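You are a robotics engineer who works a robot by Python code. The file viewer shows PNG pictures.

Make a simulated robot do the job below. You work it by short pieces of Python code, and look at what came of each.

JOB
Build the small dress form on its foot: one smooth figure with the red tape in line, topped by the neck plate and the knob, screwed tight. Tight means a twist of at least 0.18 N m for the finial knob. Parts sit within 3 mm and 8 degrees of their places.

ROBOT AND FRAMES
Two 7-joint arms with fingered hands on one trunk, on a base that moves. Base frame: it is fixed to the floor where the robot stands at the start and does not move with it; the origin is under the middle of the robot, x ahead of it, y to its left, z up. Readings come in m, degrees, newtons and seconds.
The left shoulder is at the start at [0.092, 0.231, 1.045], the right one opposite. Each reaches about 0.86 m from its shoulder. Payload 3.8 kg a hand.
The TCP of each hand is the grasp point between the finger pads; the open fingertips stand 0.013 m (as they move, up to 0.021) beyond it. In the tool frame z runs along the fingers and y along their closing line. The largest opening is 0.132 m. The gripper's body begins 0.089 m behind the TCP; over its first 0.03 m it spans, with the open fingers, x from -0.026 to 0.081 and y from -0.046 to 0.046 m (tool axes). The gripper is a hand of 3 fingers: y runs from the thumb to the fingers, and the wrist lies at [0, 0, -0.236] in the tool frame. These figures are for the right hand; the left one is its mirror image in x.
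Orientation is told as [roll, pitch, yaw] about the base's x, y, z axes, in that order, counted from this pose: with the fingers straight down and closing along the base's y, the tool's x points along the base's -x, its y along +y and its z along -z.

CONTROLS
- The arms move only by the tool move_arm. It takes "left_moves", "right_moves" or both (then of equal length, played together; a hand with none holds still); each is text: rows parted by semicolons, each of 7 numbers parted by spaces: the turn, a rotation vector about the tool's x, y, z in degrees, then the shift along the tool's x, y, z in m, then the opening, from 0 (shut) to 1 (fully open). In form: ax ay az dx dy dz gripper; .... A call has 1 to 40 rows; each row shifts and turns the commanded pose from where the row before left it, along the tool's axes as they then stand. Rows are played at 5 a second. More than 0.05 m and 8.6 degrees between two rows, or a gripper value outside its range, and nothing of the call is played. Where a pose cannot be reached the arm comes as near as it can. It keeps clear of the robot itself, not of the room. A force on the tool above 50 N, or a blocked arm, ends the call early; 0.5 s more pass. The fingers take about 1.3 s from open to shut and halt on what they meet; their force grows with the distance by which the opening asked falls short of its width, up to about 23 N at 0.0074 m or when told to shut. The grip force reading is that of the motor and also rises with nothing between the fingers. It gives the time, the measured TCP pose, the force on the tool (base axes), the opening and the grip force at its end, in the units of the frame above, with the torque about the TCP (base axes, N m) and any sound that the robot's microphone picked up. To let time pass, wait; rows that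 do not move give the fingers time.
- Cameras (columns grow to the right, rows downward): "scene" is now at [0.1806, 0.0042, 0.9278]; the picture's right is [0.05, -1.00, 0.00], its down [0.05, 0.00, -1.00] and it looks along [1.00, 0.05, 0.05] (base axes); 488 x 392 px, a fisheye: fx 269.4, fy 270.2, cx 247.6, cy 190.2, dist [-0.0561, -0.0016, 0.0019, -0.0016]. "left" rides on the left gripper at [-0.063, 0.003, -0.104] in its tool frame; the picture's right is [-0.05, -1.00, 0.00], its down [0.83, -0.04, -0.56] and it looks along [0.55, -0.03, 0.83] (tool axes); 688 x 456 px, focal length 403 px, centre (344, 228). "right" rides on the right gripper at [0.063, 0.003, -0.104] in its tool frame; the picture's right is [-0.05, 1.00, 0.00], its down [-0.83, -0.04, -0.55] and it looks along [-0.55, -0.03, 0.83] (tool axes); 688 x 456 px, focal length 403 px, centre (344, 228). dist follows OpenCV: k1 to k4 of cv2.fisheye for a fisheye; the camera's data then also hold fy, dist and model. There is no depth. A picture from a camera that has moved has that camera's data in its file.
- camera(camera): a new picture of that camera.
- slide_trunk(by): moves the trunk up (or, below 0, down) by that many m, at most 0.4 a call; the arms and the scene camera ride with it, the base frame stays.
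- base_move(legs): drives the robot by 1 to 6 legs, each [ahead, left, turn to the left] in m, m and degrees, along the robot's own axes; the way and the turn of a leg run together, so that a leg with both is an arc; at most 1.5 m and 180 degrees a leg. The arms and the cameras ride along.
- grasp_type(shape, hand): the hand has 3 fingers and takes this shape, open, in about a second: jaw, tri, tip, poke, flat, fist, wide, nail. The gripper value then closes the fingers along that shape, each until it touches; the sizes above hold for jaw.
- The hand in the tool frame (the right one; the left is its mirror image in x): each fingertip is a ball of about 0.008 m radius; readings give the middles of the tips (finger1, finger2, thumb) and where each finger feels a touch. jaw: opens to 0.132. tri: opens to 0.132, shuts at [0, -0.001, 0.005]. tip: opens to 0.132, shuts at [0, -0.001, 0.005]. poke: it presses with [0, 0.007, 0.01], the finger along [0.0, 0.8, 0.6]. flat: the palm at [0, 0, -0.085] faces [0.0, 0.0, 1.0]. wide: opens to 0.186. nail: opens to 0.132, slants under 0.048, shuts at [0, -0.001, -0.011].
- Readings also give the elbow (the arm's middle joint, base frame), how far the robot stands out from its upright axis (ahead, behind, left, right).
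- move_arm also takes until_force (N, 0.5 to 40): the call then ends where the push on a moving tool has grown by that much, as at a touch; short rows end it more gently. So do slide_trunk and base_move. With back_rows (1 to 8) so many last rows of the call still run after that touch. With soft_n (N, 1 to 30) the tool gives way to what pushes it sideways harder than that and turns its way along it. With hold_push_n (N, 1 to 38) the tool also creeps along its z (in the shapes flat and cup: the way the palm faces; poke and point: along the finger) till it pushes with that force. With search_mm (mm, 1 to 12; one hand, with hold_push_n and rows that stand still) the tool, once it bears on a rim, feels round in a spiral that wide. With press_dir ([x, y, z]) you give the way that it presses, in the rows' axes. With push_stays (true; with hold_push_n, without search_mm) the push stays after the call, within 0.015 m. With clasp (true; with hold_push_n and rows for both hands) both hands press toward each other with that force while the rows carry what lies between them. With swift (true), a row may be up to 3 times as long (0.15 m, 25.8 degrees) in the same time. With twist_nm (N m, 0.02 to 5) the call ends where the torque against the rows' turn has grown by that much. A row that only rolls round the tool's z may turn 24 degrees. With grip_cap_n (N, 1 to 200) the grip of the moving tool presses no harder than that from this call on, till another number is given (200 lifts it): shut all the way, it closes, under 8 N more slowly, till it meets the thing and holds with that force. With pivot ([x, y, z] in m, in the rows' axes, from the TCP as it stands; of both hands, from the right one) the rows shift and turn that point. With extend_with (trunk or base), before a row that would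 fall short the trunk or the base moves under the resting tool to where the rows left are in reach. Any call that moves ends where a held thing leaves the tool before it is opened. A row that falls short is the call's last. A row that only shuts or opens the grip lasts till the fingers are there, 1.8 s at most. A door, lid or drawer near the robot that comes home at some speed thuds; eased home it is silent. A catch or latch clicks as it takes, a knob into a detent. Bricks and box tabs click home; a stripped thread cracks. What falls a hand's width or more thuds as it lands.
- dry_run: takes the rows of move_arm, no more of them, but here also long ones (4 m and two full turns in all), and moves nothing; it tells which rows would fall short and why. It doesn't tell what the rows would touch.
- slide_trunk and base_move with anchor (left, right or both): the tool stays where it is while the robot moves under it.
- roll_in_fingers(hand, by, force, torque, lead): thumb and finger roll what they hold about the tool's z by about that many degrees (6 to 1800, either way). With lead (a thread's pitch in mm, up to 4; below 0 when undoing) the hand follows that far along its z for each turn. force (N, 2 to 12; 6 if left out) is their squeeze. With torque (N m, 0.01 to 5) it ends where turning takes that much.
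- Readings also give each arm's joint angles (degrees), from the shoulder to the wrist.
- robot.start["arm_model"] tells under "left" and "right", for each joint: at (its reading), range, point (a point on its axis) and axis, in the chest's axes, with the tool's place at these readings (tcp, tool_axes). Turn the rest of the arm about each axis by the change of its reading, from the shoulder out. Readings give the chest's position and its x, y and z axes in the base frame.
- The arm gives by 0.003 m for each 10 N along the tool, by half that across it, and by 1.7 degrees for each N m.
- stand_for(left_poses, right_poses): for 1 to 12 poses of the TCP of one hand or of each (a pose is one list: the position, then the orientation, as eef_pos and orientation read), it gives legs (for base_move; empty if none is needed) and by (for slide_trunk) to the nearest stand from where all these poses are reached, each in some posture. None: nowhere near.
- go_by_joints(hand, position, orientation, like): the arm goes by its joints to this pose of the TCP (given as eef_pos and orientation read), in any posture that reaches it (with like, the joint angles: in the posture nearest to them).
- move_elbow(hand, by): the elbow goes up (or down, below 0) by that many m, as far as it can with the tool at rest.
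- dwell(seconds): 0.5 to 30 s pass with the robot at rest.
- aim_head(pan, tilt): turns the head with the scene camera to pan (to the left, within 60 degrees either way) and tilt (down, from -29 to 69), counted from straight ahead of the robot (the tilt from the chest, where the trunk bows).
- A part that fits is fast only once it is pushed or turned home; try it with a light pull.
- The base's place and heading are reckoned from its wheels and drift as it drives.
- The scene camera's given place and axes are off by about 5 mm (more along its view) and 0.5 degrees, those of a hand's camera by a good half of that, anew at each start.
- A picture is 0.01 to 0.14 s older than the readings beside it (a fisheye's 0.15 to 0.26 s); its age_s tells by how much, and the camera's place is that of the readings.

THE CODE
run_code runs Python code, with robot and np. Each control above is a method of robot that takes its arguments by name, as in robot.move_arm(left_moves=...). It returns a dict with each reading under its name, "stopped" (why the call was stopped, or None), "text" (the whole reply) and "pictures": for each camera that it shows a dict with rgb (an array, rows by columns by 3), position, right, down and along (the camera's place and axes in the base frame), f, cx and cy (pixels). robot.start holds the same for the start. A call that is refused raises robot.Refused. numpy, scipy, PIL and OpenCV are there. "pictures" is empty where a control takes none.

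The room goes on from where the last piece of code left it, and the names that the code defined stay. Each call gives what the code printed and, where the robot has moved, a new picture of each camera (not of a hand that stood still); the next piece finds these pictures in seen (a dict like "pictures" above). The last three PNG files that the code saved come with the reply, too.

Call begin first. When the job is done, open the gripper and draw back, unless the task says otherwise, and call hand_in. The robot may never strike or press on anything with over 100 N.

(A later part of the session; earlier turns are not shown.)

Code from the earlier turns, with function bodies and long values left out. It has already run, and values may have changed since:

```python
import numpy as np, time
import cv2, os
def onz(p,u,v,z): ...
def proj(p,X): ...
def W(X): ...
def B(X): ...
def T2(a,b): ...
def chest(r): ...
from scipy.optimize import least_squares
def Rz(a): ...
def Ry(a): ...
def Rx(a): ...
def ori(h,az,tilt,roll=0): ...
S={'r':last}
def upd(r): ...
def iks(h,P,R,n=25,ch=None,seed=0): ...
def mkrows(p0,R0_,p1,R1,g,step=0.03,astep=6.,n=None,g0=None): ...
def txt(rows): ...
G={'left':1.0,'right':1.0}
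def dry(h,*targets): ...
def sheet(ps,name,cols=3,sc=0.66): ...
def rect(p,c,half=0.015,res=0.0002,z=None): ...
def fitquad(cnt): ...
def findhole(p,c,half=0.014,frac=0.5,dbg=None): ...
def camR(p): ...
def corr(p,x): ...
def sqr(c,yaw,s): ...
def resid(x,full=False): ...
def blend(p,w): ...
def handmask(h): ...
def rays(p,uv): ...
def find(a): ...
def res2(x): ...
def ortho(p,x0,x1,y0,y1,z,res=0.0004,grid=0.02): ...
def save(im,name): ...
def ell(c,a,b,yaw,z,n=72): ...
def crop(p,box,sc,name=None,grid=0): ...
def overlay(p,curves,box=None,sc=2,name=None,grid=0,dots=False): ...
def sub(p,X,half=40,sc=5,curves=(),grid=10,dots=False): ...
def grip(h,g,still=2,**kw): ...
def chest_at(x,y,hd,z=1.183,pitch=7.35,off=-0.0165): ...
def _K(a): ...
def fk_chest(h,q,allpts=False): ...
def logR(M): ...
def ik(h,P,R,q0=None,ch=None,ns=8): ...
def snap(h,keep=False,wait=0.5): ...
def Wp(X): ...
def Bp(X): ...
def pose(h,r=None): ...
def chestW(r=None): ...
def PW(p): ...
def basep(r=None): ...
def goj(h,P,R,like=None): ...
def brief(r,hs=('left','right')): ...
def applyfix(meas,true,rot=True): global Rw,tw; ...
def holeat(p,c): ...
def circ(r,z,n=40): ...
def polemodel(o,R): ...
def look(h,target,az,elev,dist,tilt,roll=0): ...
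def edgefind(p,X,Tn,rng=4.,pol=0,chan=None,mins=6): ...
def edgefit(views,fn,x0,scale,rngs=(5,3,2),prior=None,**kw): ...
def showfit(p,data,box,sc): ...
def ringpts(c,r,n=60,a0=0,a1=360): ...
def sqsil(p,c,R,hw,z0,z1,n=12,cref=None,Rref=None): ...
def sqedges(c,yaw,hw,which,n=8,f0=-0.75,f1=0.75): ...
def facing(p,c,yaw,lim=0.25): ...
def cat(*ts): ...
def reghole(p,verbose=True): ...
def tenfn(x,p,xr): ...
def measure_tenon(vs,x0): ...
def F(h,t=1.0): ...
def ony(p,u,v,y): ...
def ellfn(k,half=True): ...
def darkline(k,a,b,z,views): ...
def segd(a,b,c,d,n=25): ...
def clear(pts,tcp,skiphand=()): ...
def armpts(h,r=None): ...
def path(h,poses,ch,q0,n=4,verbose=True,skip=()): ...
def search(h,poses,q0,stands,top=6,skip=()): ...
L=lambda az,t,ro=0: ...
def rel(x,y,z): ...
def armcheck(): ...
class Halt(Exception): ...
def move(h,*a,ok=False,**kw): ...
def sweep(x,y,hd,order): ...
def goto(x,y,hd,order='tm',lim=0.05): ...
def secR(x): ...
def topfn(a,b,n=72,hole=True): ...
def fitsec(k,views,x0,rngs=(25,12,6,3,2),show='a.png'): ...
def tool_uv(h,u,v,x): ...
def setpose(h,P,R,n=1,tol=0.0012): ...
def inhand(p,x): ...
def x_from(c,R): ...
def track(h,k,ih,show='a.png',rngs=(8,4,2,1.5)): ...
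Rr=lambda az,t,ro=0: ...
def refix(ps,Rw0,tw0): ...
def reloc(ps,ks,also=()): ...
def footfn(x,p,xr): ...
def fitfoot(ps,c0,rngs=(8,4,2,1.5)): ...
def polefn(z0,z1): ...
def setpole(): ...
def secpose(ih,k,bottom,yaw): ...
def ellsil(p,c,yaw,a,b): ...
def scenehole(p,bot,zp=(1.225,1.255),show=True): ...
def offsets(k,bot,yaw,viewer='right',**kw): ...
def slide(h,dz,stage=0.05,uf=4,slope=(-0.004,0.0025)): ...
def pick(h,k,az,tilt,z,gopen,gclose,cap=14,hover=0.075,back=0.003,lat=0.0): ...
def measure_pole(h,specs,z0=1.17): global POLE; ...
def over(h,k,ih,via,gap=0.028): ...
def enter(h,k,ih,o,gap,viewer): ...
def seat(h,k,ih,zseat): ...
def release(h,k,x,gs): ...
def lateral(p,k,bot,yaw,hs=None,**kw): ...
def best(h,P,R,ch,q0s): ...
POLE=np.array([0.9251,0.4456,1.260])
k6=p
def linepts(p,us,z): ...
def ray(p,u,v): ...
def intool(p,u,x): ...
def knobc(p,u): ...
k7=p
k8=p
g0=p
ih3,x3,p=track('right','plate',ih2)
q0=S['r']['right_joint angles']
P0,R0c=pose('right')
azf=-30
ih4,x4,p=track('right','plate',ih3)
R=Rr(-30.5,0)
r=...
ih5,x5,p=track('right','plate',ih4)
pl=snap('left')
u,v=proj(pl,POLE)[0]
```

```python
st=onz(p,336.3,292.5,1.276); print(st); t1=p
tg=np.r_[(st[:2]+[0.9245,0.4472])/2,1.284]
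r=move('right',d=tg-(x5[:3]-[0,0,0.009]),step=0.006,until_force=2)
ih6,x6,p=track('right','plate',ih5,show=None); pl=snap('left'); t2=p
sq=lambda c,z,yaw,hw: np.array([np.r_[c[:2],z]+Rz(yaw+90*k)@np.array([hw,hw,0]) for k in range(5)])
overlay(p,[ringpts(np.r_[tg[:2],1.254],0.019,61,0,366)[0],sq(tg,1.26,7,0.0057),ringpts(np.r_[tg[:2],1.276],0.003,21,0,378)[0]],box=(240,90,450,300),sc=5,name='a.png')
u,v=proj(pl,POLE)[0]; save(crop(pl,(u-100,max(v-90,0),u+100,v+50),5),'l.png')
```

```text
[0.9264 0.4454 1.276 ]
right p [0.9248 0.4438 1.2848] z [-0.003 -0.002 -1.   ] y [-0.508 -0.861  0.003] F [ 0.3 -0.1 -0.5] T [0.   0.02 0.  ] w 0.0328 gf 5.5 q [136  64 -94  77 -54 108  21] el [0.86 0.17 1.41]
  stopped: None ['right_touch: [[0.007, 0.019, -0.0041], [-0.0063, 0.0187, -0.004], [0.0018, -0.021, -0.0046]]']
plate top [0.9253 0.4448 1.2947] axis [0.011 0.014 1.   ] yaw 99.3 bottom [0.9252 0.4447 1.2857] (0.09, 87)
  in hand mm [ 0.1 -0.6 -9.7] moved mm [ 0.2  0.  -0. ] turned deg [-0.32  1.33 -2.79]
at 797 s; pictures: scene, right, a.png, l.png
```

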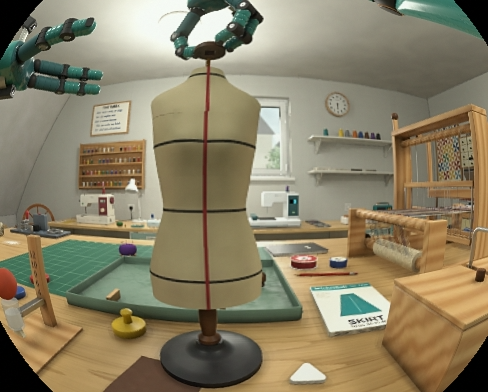

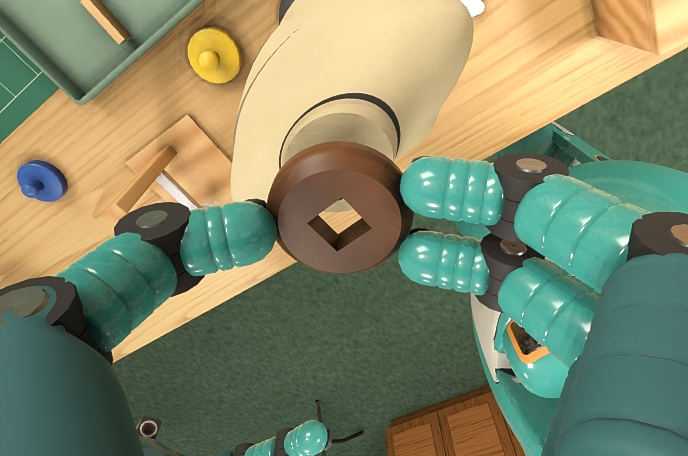

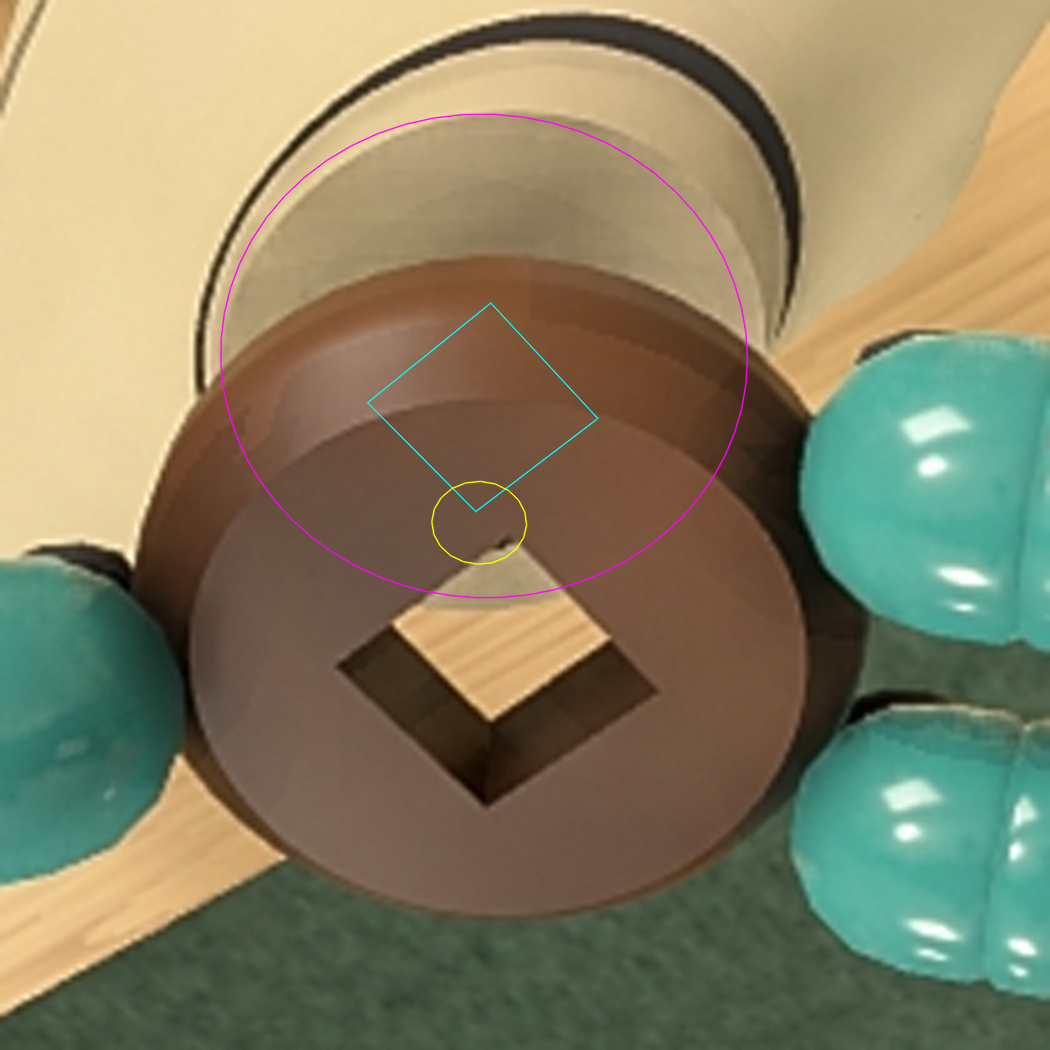

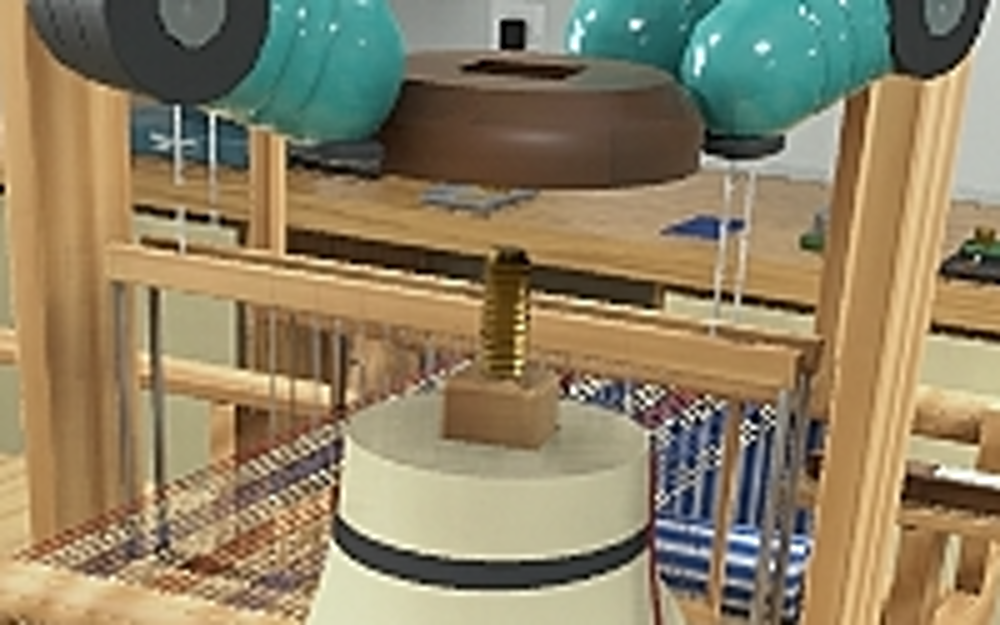

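```python
r=move('right',d=[0.0007,0.0008,-0.0225],step=0.003,until_force=1.8); print(r['stopped'])
p=snap('right'); pl=snap('left'); t3=p; print(p['tcp'])
save(crop(p,(240,110,450,300),5),'a.png')
u,v=proj(pl,POLE)[0]; save(crop(pl,(u-80,max(v-60,0),u+80,v+50),6),'l.png')
```

```text
right p [0.9256 0.4455 1.2595] z [-0.005 -0.001 -1.   ] y [-0.51  -0.86   0.003] F [-0.3 -0.  -1. ] T [0.02 0.01 0.  ] w 0.0328 gf 4.8 q [137  65 -97  81 -53 104  22] el [0.86 0.17 1.41]
  stopped: None ['right_touch: [[0.0076, 0.0189, -0.0043], [-0.0076, 0.019, -0.0042], [0.0018, -0.0211, -0.0045]]']
None
[0.9248 0.4466 1.2605]
at 800 s; pictures: scene, right, a.png, l.png
```

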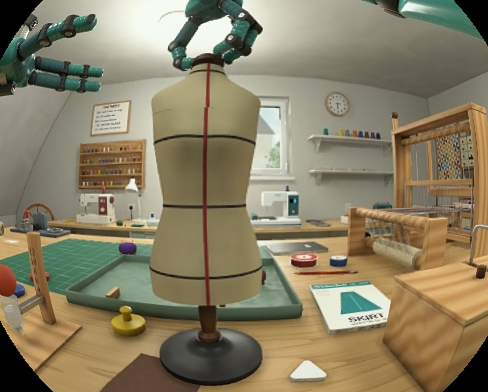

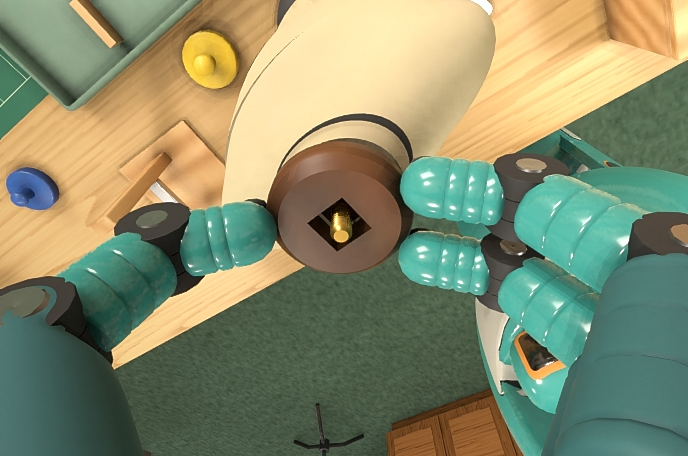

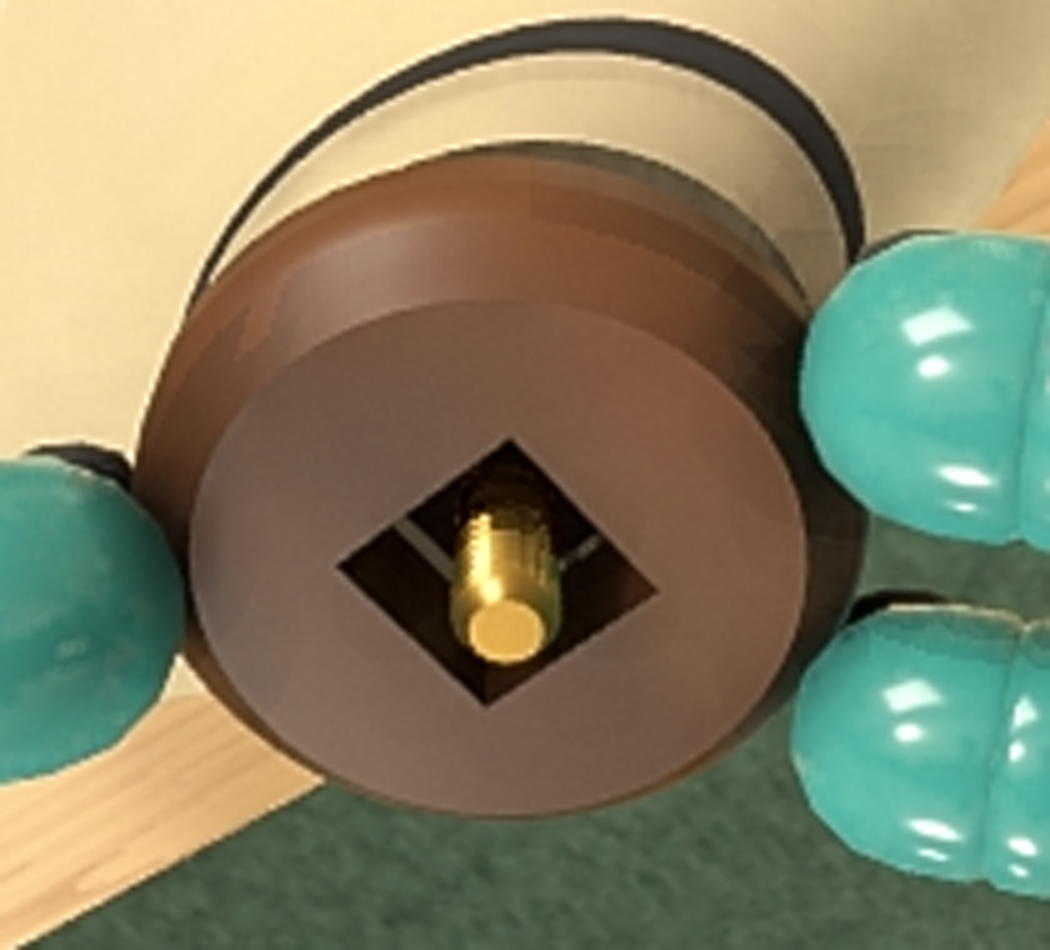

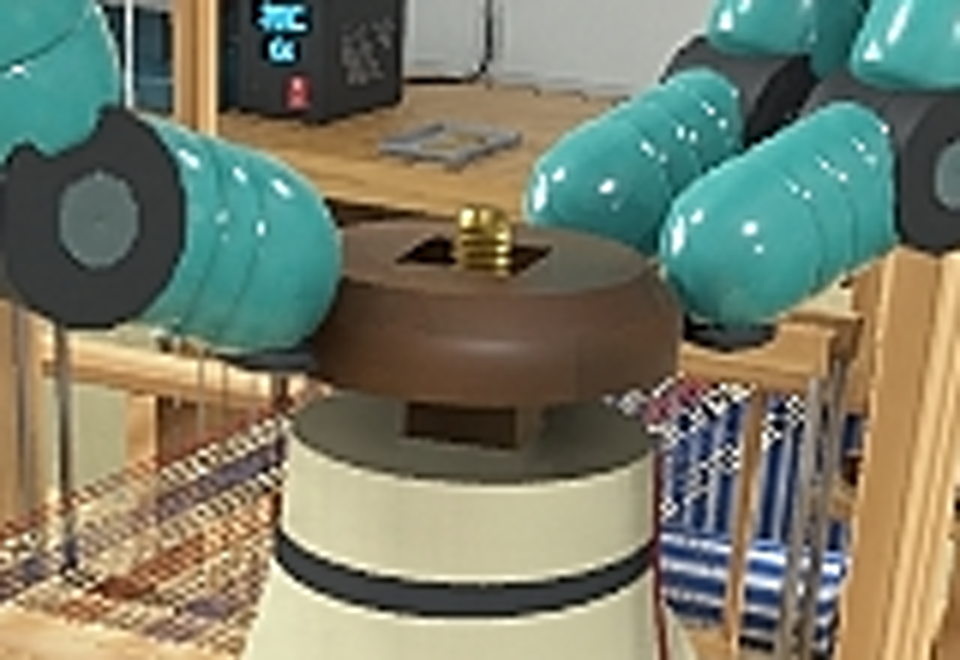

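```python
r=move('right',d=[-0.0007,-0.0002,0],n=1,still=1,quiet=True)
r=move('right',d=[0,0,-0.010],step=0.0007,until_force=1.8); print(r['stopped']); print(F('right',0.8))
p=snap('right'); pl=snap('left'); t4=p; print(p['tcp'])
save(crop(p,(240,110,450,300),4),'a.png')
u,v=proj(pl,POLE)[0]; save(crop(pl,(u-80,max(v-60,0),u+80,v+50),6),'l.png')
```

```text
right p [0.9243 0.4447 1.2544] z [-0.003 -0.002 -1.   ] y [-0.51  -0.86   0.003] F [0.2 0.8 0.7] T [-0.04  0.01 -0.01] w 0.0323 gf 5.0 q [137  66 -97  83 -53 103  23] el [0.86 0.17 1.4 ]
  stopped: stopped in row 14 (right hand): the force on the tool changed by as much as was asked; the commanded pose now lies on the row's line, as far along as the tool got ['right_touch: [[0.0071, 0.0198, -0.0029], [-0.0071, 0.0197, -0.0034], [0.0018, -0.0202, -0.0042]]', "stopped in row 14 (right hand): the force on the tool changed by as much as was asked; the commanded pose now lies on the row's line, as far along as the tool got"]
stopped in row 14 (right hand): the force on the tool changed by as much as was asked; the commanded pose now lies on the row's line, as far along as the tool got
[0.2831 0.8    0.33  ]
[0.9242 0.4448 1.2543]
at 806 s; pictures: scene, right, left, a.png, l.png
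```

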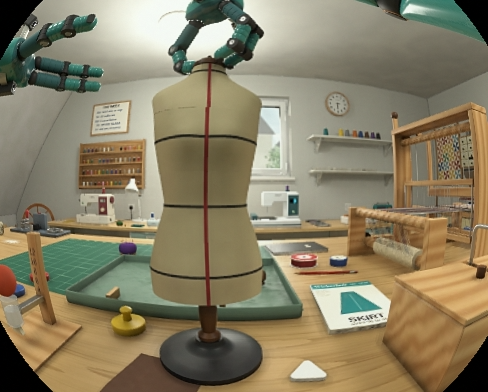

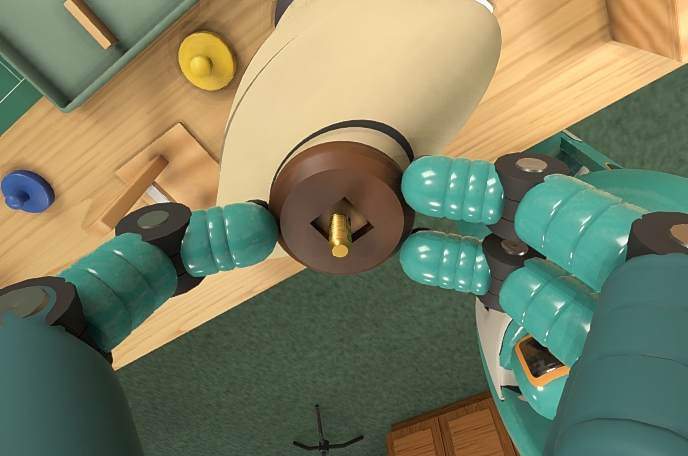

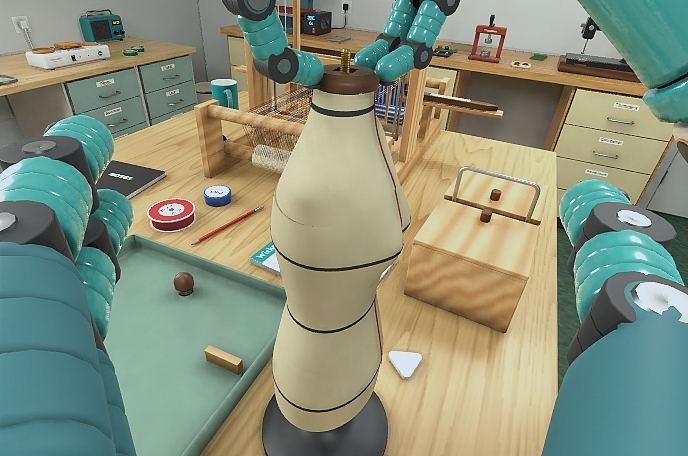

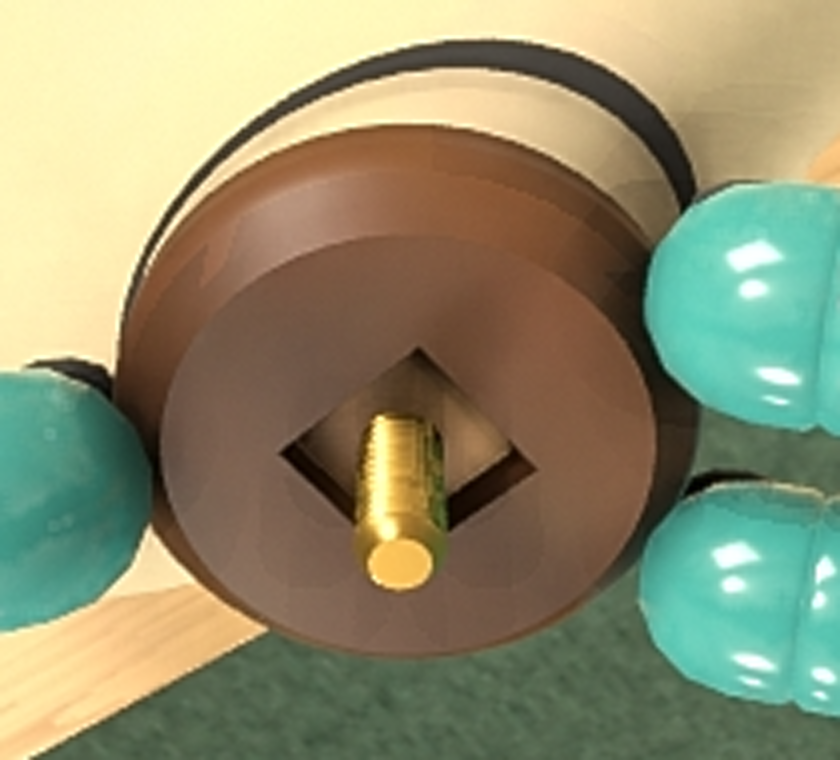

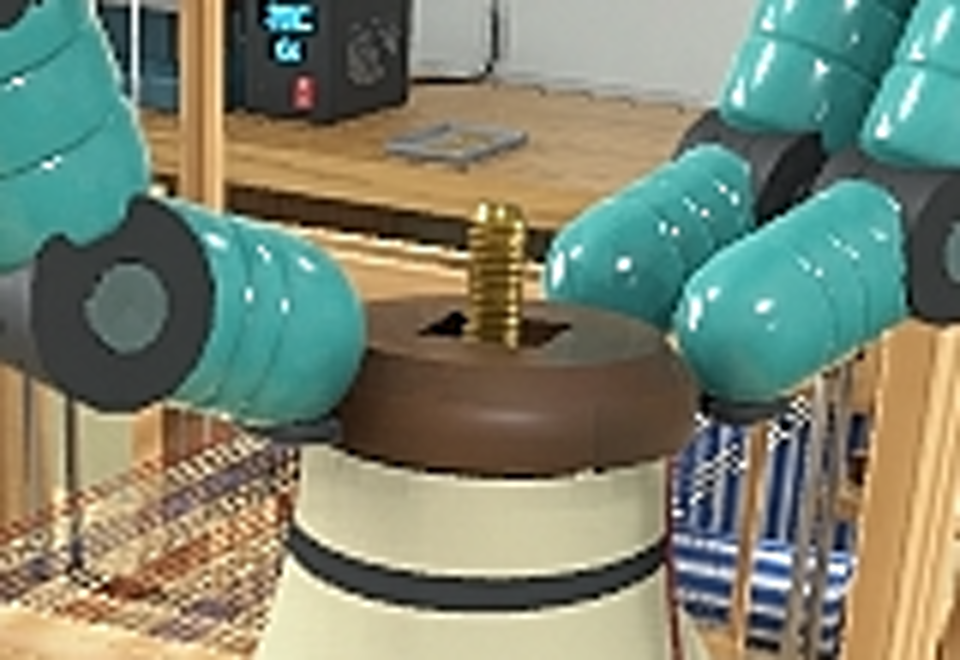

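```python
r=upd(robot.move_arm(right_moves=txt([[0]*6+[0.35]]*3))); G['right']=0.35; brief(r,['right'])
r=move('right',d=[0,0,0.034],step=0.005,until_force=2); print(r['stopped'])
p=snap('right'); pl=snap('left'); t5=p; l5=pl; print(p['tcp'])
save(crop(p,(240,60,450,260),4),'a.png')
u,v=proj(pl,POLE)[0]; save(crop(pl,(u-80,max(v-60,0),u+80,v+50),6),'l.png')
```

```text
right p [0.9242 0.4445 1.2544] z [-0.005 -0.001 -1.   ] y [-0.51  -0.86   0.003] F [-0.2  0.1 -0.2] T [ 0.03 -0.02  0.  ] w 0.0484 gf 0.1 q [137  66 -97  83 -53 103  23] el [0.86 0.17 1.4 ]
  stopped: None ['left_mean force: [0.08, 0.19, -0.09]', 'right_mean force: [0.11, 0.25, 0.03]']
right p [0.9229 0.4452 1.287 ] z [-0.005 -0.001 -1.   ] y [-0.508 -0.861  0.003] F [0.1 0.9 0.8] T [-0.01 -0.04  0.01] w 0.0484 gf 0.1 q [139  64 -96  76 -53 108  21] el [0.86 0.17 1.41]
None
[0.9231 0.4467 1.2877]
at 810 s; pictures: scene, right, left, a.png, l.png
```

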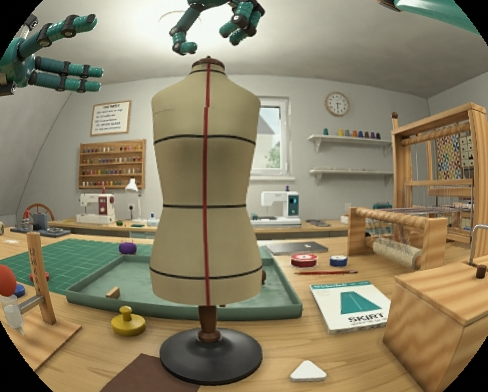

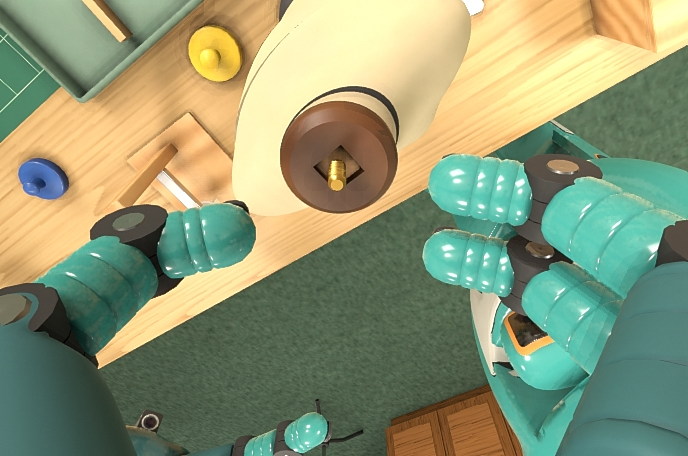

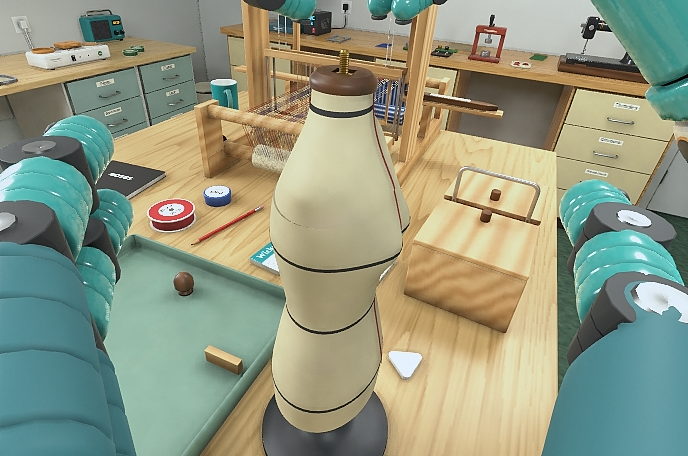

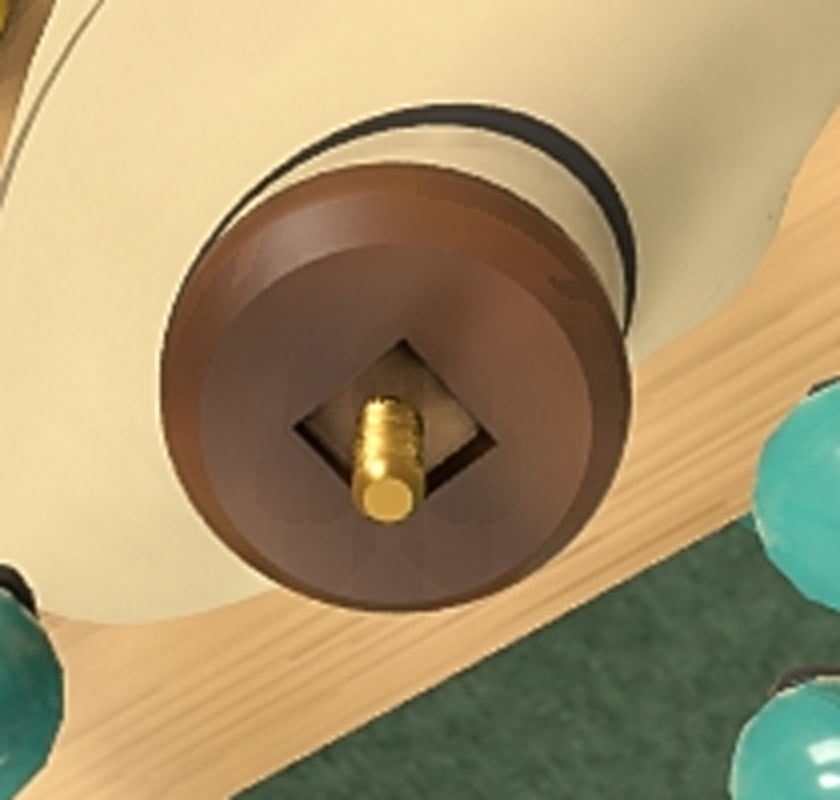

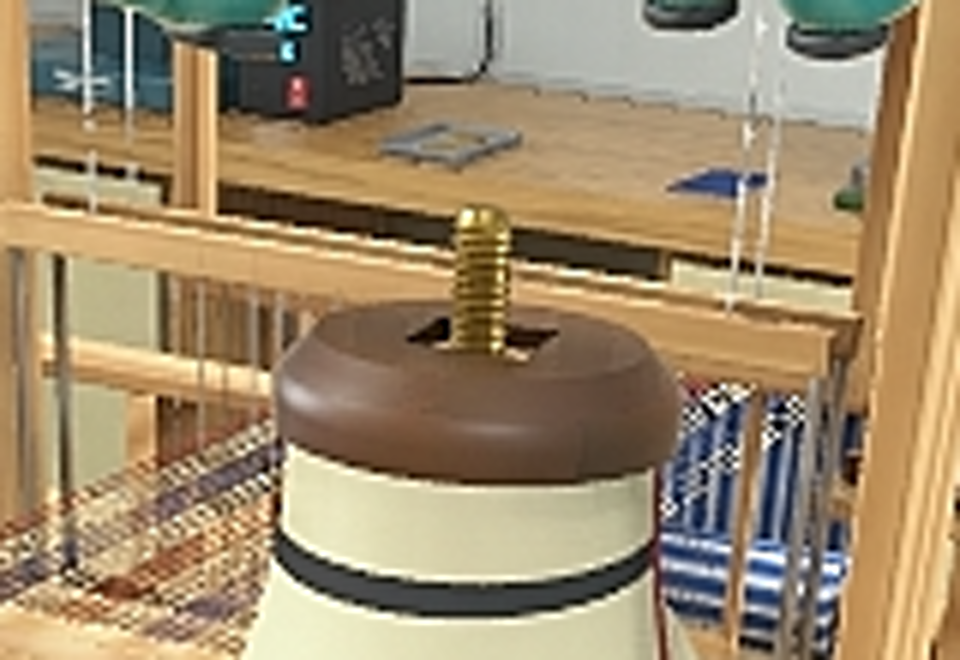

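```python
print('stud by right cam',onz(t5,(388/4+240-0.5+0.125),(499/4+60-0.5+0.125),1.276))
R=Rr(-30.5,0)
for P in ([0.96,0.42,1.29],[1.02,0.36,1.283],[1.08,0.34,1.22],[1.13,0.34,1.13],[1.17,0.35,1.05]):
    r=move('right',P,R,step=0.02,quiet=True)
r=upd(robot.grasp_type(shape='jaw',hand='right')); G['right']=1.0
r=grip('right',0.40,still=1)
KN=np.array([1.199,0.3504,0.914]); kv=[]
for az in (-30,-90,30):
    r=move('right',[1.199,0.3504,0.975],Rr(az,0),step=0.02,astep=8,quiet=True); kv.append(snap('right'))
ims=[]
for p in kv+[k6,k8]:
    u,v=proj(p,KN)[0].astype(int); ims.append(cv2.resize(crop(p,(u-70,v-75,u+70,v+65),3),(420,420)))
save(np.vstack([np.hstack(ims[:3]),np.hstack(ims[3:]+[ims[0]*0])]),'a.png')
```

```text
stud by right cam [0.9253 0.4472 1.276 ]
at 829 s; pictures: scene, right, a.png
```

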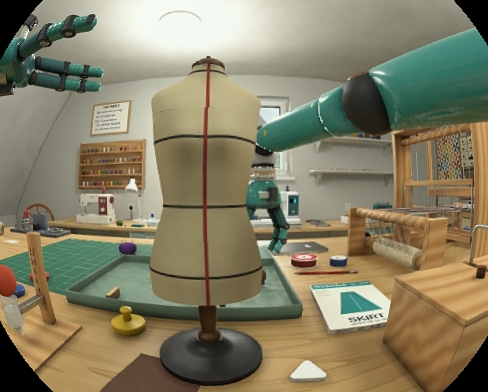

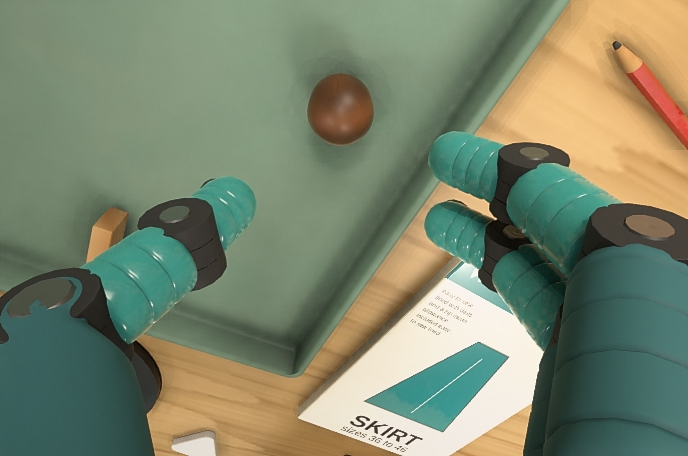

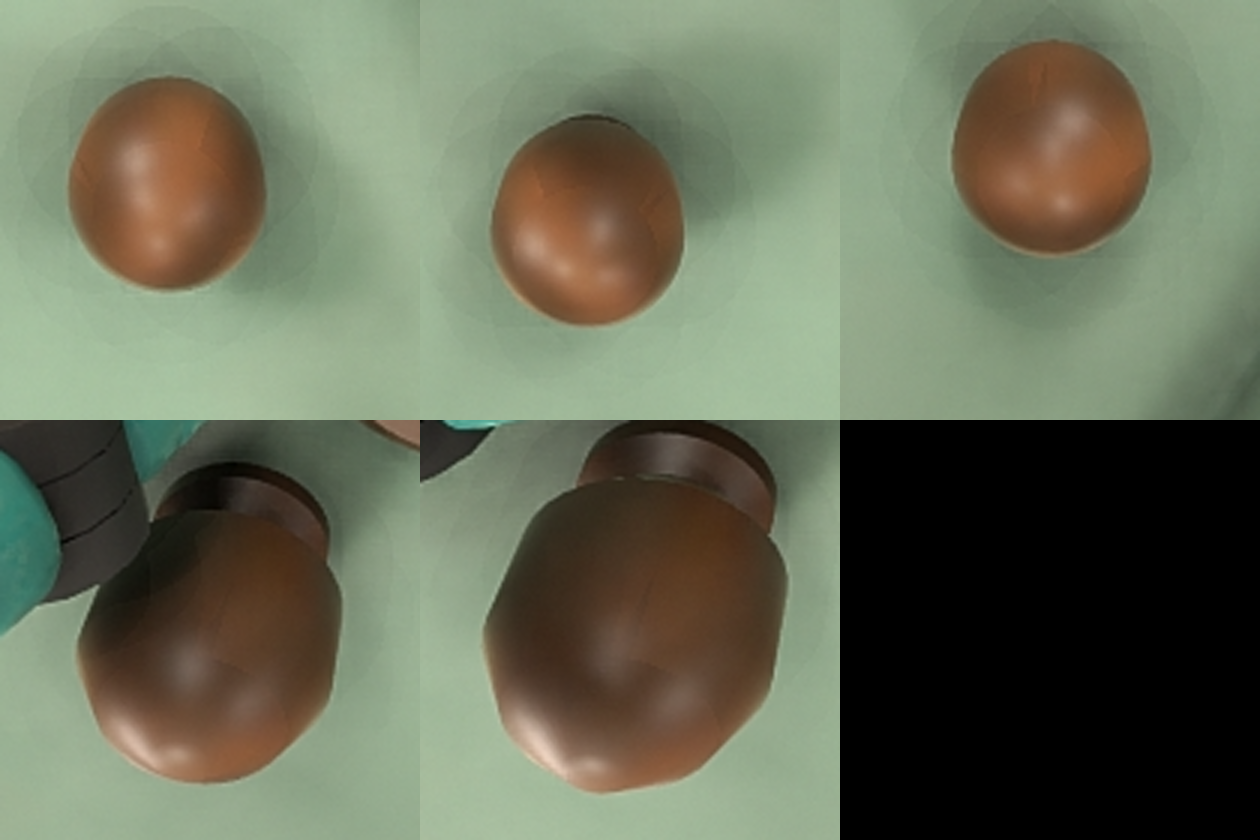

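```python
def kcontour(p,c,excl_teal=True):
    im=cv2.resize(p['rgb'],None,fx=3,fy=3,interpolation=cv2.INTER_CUBIC).astype(float)
    m=((im[...,0]-im[...,1])/(im.sum(2)+20)>0.0).astype(np.uint8); m=cv2.morphologyEx(m,cv2.MORPH_OPEN,np.ones((5,5),np.uint8))
    n,lab=cv2.connectedComponents(m); u,v=(proj(p,c)[0]*3+1).astype(int); mm=(lab==lab[v,u]).astype(np.uint8)
    cs=max(cv2.findContours(mm,cv2.RETR_EXTERNAL,cv2.CHAIN_APPROX_NONE)[0],key=len)[:,0,:]
    g=((im[...,1]-im[...,0]>10)&(im[...,1]-im[...,2]>8)&(im[...,0]>60)&(im[...,2]<im[...,0]+15)).astype(np.uint8); g=cv2.dilate(g,np.ones((11,11),np.uint8))
    cs=cs[g[cs[:,1],cs[:,0]]>0][::6]
    return (cs-1)/3.
views=kv+[k7,k8,g0]
cts=[kcontour(p,[1.195,0.3525,0.91]) for p in views]; print([len(c) for c in cts])
rays=[(p['position'],np.array([ray(p,*u) for u in c])) for p,c in zip(views,cts)]
zz=np.linspace(0,0.045,181)
def prof(y): 
    zs=np.r_[0,y[0],y[0]+0.004,y[1:6]]; rs=np.r_[y[6],y[6],0.007,y[7:11],0]
    return zs,rs
def resid(y,rays=rays):
    zs,rs=prof(y[2:13]); z=np.unique(np.r_[zs,np.linspace(0,zs[-1],60)]); z=np.r_[zs,np.linspace(0,zs[-1],60)]; rr=np.interp(z,zs,rs); out=[]
    for i,(o_,D) in enumerate(rays):
        t=(0.886+z[None]-o_[2])/D[:,2:3]; X=o_[0]+t*D[:,0:1]-y[0]-y[13+2*i]; Y=o_[1]+t*D[:,1:2]-y[1]-y[14+2*i]
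        out.append((np.hypot(X,Y)-rr).min(1))
    return np.r_[np.concatenate(out),y[13:]*0.5]
y0=np.r_[1.195,0.3525,0.002,0.013,0.022,0.029,0.033,0.035,0.010,0.012,0.014,0.011,0.006,np.zeros(2*len(views))]
s=least_squares(resid,y0,x_scale=1e-3,loss='cauchy',f_scale=1e-4,diff_step=None); y=s.x
print(y[:2],np.array(prof(y[2:13])).T*1e3,(y[13:]*1e3).reshape(-1,2).round(1),np.median(abs(resid(y))))
ims=[]
for i,p in enumerate(views):
    c=np.r_[y[:2]+y[13+2*i:15+2*i],0.886]; u,v=proj(p,c+[0,0,0.018])[0].astype(int)
    ims.append(cv2.resize(overlay(p,[ringpts(c+[0,0,z],r_,41,0,369)[0] for z,r_ in zip(*prof(y[2:13]))],box=(u-70,v-70,u+70,v+70),sc=3),(420,420)))
save(np.vstack([np.hstack(ims[:3]),np.hstack(ims[3:])]),'a.png')
```

```text
[98, 92, 100, 86, 119, 107]
[1.2068 0.3544] [[ 0.     10.896 ]
 [-0.5054 10.896 ]
 [ 3.4946  7.    ]
 [12.0656 13.695 ]
 [22.1479 13.9759]
 [24.029  13.6518]
 [37.4082  6.1407]
 [30.5178  0.    ]] [[-1.8  0.1]
 [-1.1 -0.9]
 [-1.1 -0.1]
 [ 0.9 -0.2]
 [-0.8  0.1]
 [ 0.1  0.1]] 7.249256019990161e-05
at 829 s; pictures: a.png
```

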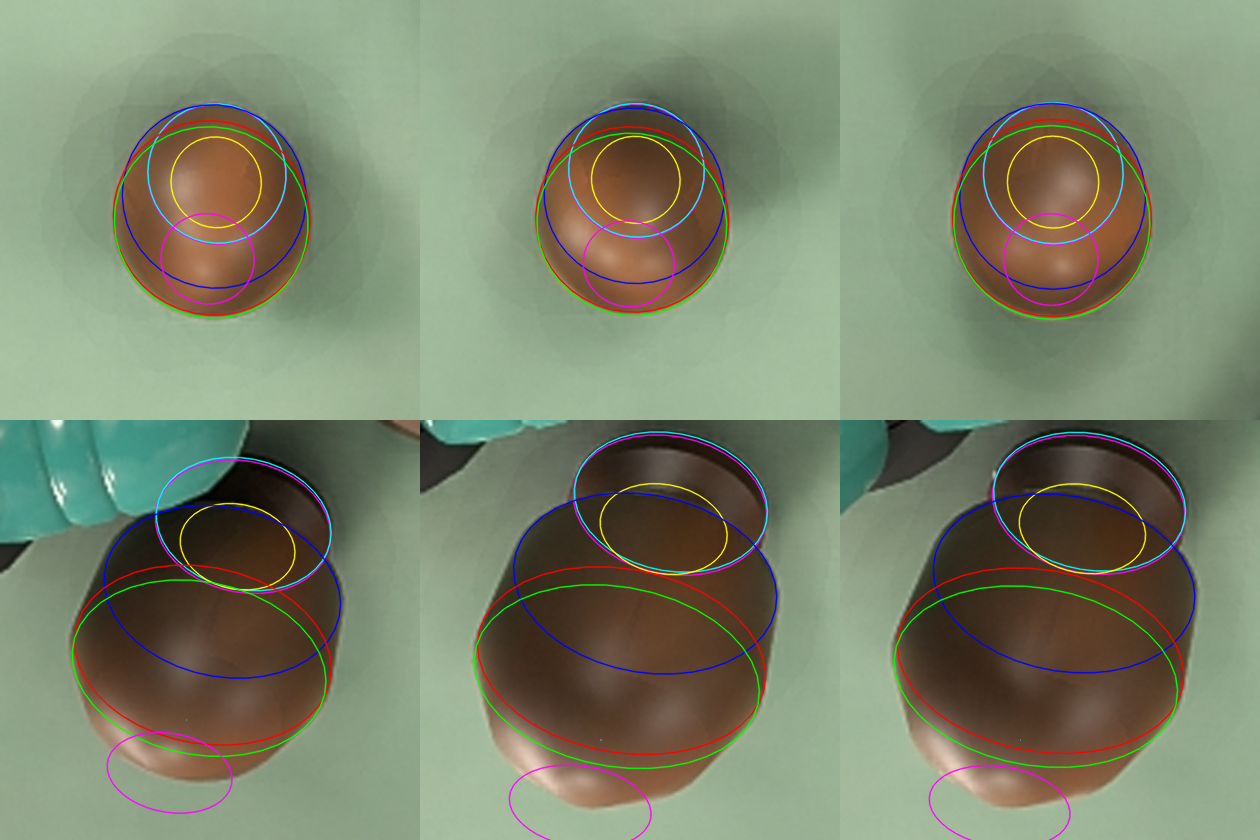

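```python
KN=np.array([1.2058,0.3543,0.886])
r=move('right',[1.19,0.36,1.0],Rr(30,0),step=0.02,quiet=True)
ims=[]
for sh in ('tri','tip','jaw'):
    r=upd(robot.grasp_type(shape=sh,hand='right')); G['right']=1.0
    r=grip('right',0.2,still=2); print(sh,r['right_grip_width'],r['right_fingertips']); ims.append(snap('right')['rgb'][100:400,100:600])
save(np.hstack(ims),'a.png')
```

```text
tri 0.0283 [[0.0119, 0.0205, 0.0046], [-0.0118, 0.0211, 0.0051], [0.0004, -0.0226, 0.0039]]
tip 0.0248 [[0.0117, 0.0204, 0.0043], [-0.0114, 0.0202, 0.0047], [0.001, -0.0223, 0.0056]]
jaw 0.0244 [[0.0122, 0.0208, 0.0053], [-0.0122, 0.0208, 0.0059], [-0.0002, -0.022, 0.004]]
at 842 s; pictures: scene, right, a.png
```

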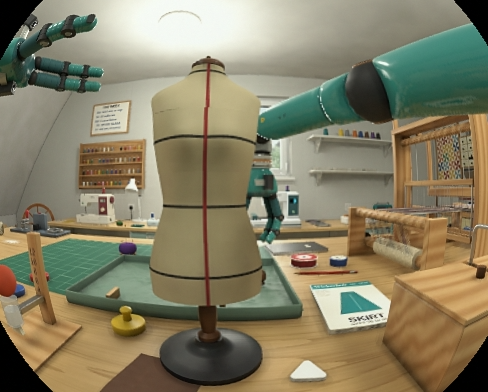

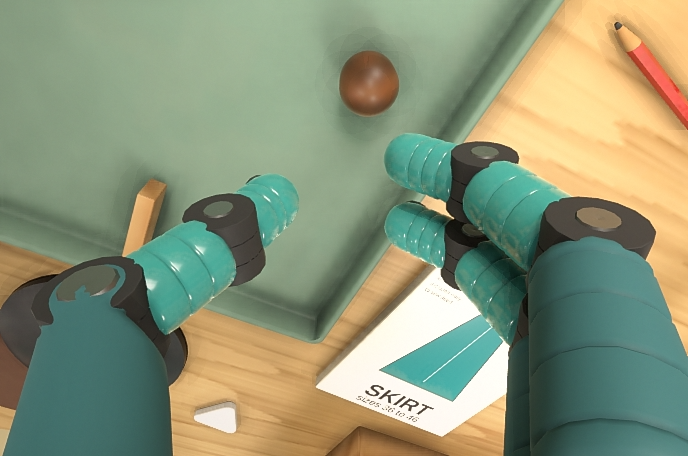

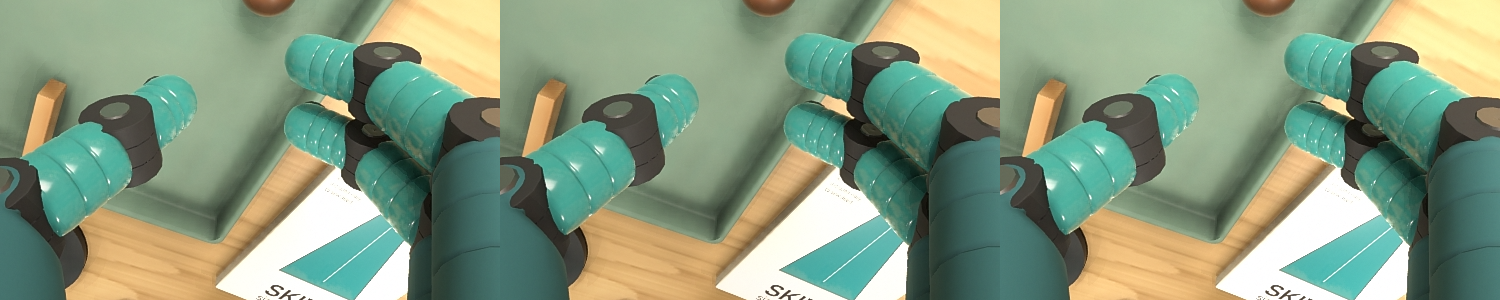

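```python
r=upd(robot.grasp_type(shape='tip',hand='right')); G['right']=1.0
r=grip('right',0.33,still=1)
PZ=np.array([0,0.002,0.005,0.0085,0.012,0.023,0.029,0.032,0.033]); PRr=np.array([0.011,0.011,0.008,0.009,0.0138,0.0139,0.0105,0.005,0])
def knobfit(ps,c0,zb=0.886,show='a.png'):
    cts=[kcontour(p,np.r_[c0[:2],zb+0.02]) for p in ps]; rays=[(p['position'],np.array([ray(p,*u) for u in c])) for p,c in zip(ps,cts)]
    z=np.r_[PZ,np.linspace(0,PZ[-1],60)]; rr=np.interp(z,PZ,PRr)
    def f(y):
        out=[]
        for o_,D in rays:
            t=(zb+z[None]-o_[2])/D[:,2:3]; out.append((np.hypot(o_[0]+t*D[:,0:1]-y[0],o_[1]+t*D[:,1:2]-y[1])-rr).min(1))
        return np.concatenate(out)
    s=least_squares(f,c0[:2],x_scale=1e-3,loss='soft_l1',f_scale=2e-4); c=np.r_[s.x,zb]; print('knob',c,np.median(abs(f(s.x))))
    if show:
        p=ps[-1]; u,v=proj(p,c+[0,0,0.018])[0].astype(int); overlay(p,[ringpts(c+[0,0,a],b,41,0,369)[0] for a,b in zip(PZ,PRr)],box=(u-130,v-80,u+130,v+80),sc=4,name=show)
    return c
R=Rr(85,0)
r=move('right',np.r_[KN[:2]-R[:2,1]*0.0013,0.985],R,step=0.02,quiet=True)
r=move('right',np.r_[KN[:2]-R[:2,1]*0.0013,0.940],R,step=0.008,until_force=2)
p=snap('right'); c=knobfit([p],KN); print(p['R'].T@(c-p['tcp']))
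```

```text
right p [1.2065 0.3556 0.9422] z [-0.    -0.002 -1.   ] y [ 0.996 -0.09   0.   ] F [ 0.4 -0.1  0.3] T [-0.04 -0.01  0.02] w 0.0432 gf 0.0 q [  92   49  -94   21  -69   85 -148] el [0.93 0.24 1.2 ]
knob [1.2055 0.3541 0.886 ] 0.00012435982149843101
[-0.0011 -0.0008  0.0559]
at 851 s; pictures: scene, right, a.png
```

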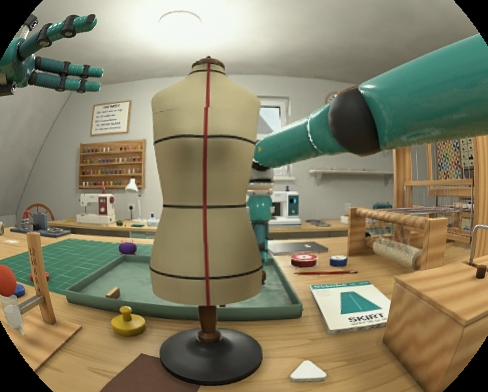

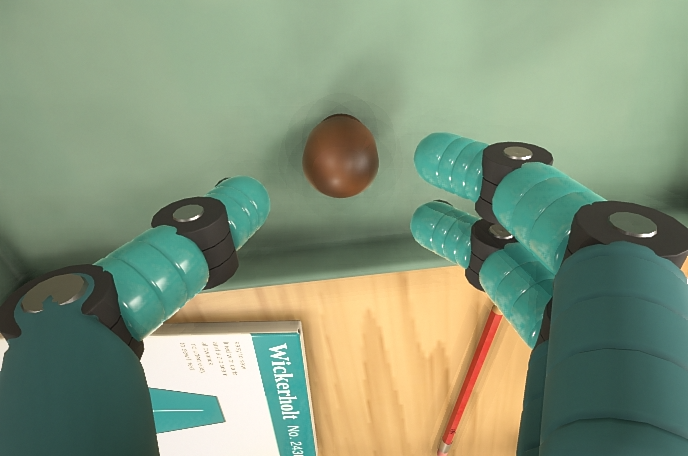

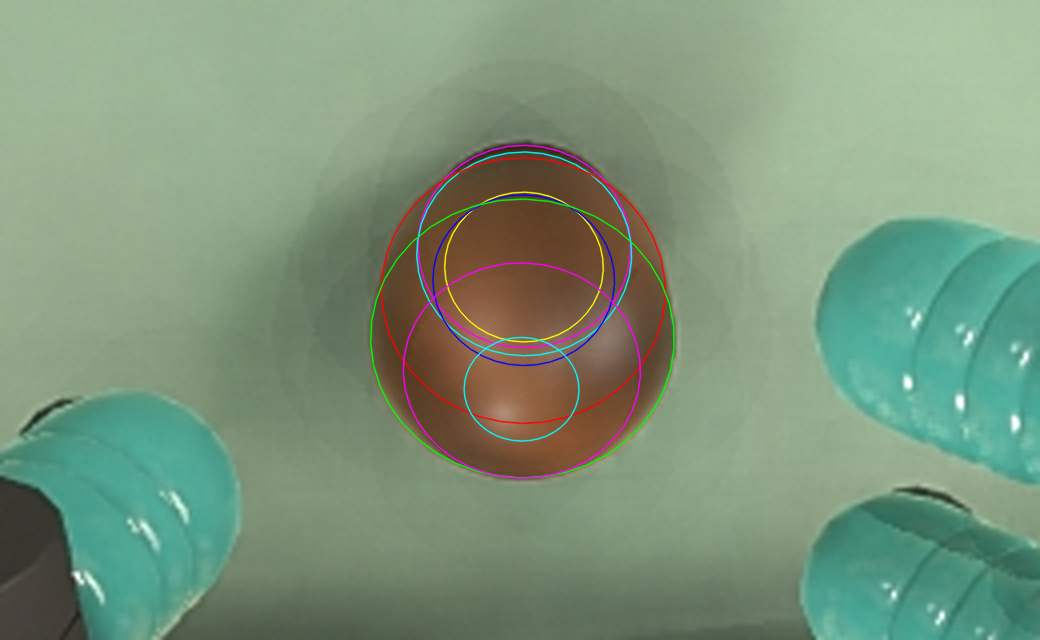

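```python
e=p['R'].T@(c-p['tcp'])-np.array([0,0.0013,0.0225])
r=move('right',d=p['R']@e,step=0.004,until_force=2); print(r['stopped'])
p=snap('right'); c=knobfit([p],KN); e=p['R'].T@(c-p['tcp']); print(e)
if np.linalg.norm(e-[0,0.0013,0.0225])>0.0006:
    r=move('right',d=p['R']@(e-[0,0.0013,0.0225]),n=2,still=1)
    p=snap('right'); c=knobfit([p],KN); e=p['R'].T@(c-p['tcp']); print(e)
```

```text
right p [1.2052 0.354  0.9077] z [-0.    -0.002 -1.   ] y [ 0.996 -0.09   0.   ] F [0.1 0.4 0.1] T [ 0.01 -0.    0.  ] w 0.0432 gf 0.1 q [  88   48  -93   21  -68   82 -148] el [0.93 0.24 1.18]
None
knob [1.206  0.3531 0.886 ] 0.00025879893992624206
[-0.0011  0.0003  0.022 ]
right p [1.2048 0.3534 0.9097] z [ 0.002 -0.002 -1.   ] y [ 0.996 -0.09   0.002] F [-0.  1.  0.] T [0.   0.02 0.02] w 0.0432 gf 0.2 q [  88   50  -93   24  -69   81 -146] el [0.93 0.24 1.18]
knob [1.2059 0.3537 0.886 ] 0.00014962925963586237
[0.0006 0.0013 0.023 ]
at 854 s; pictures: scene, right, a.png
```

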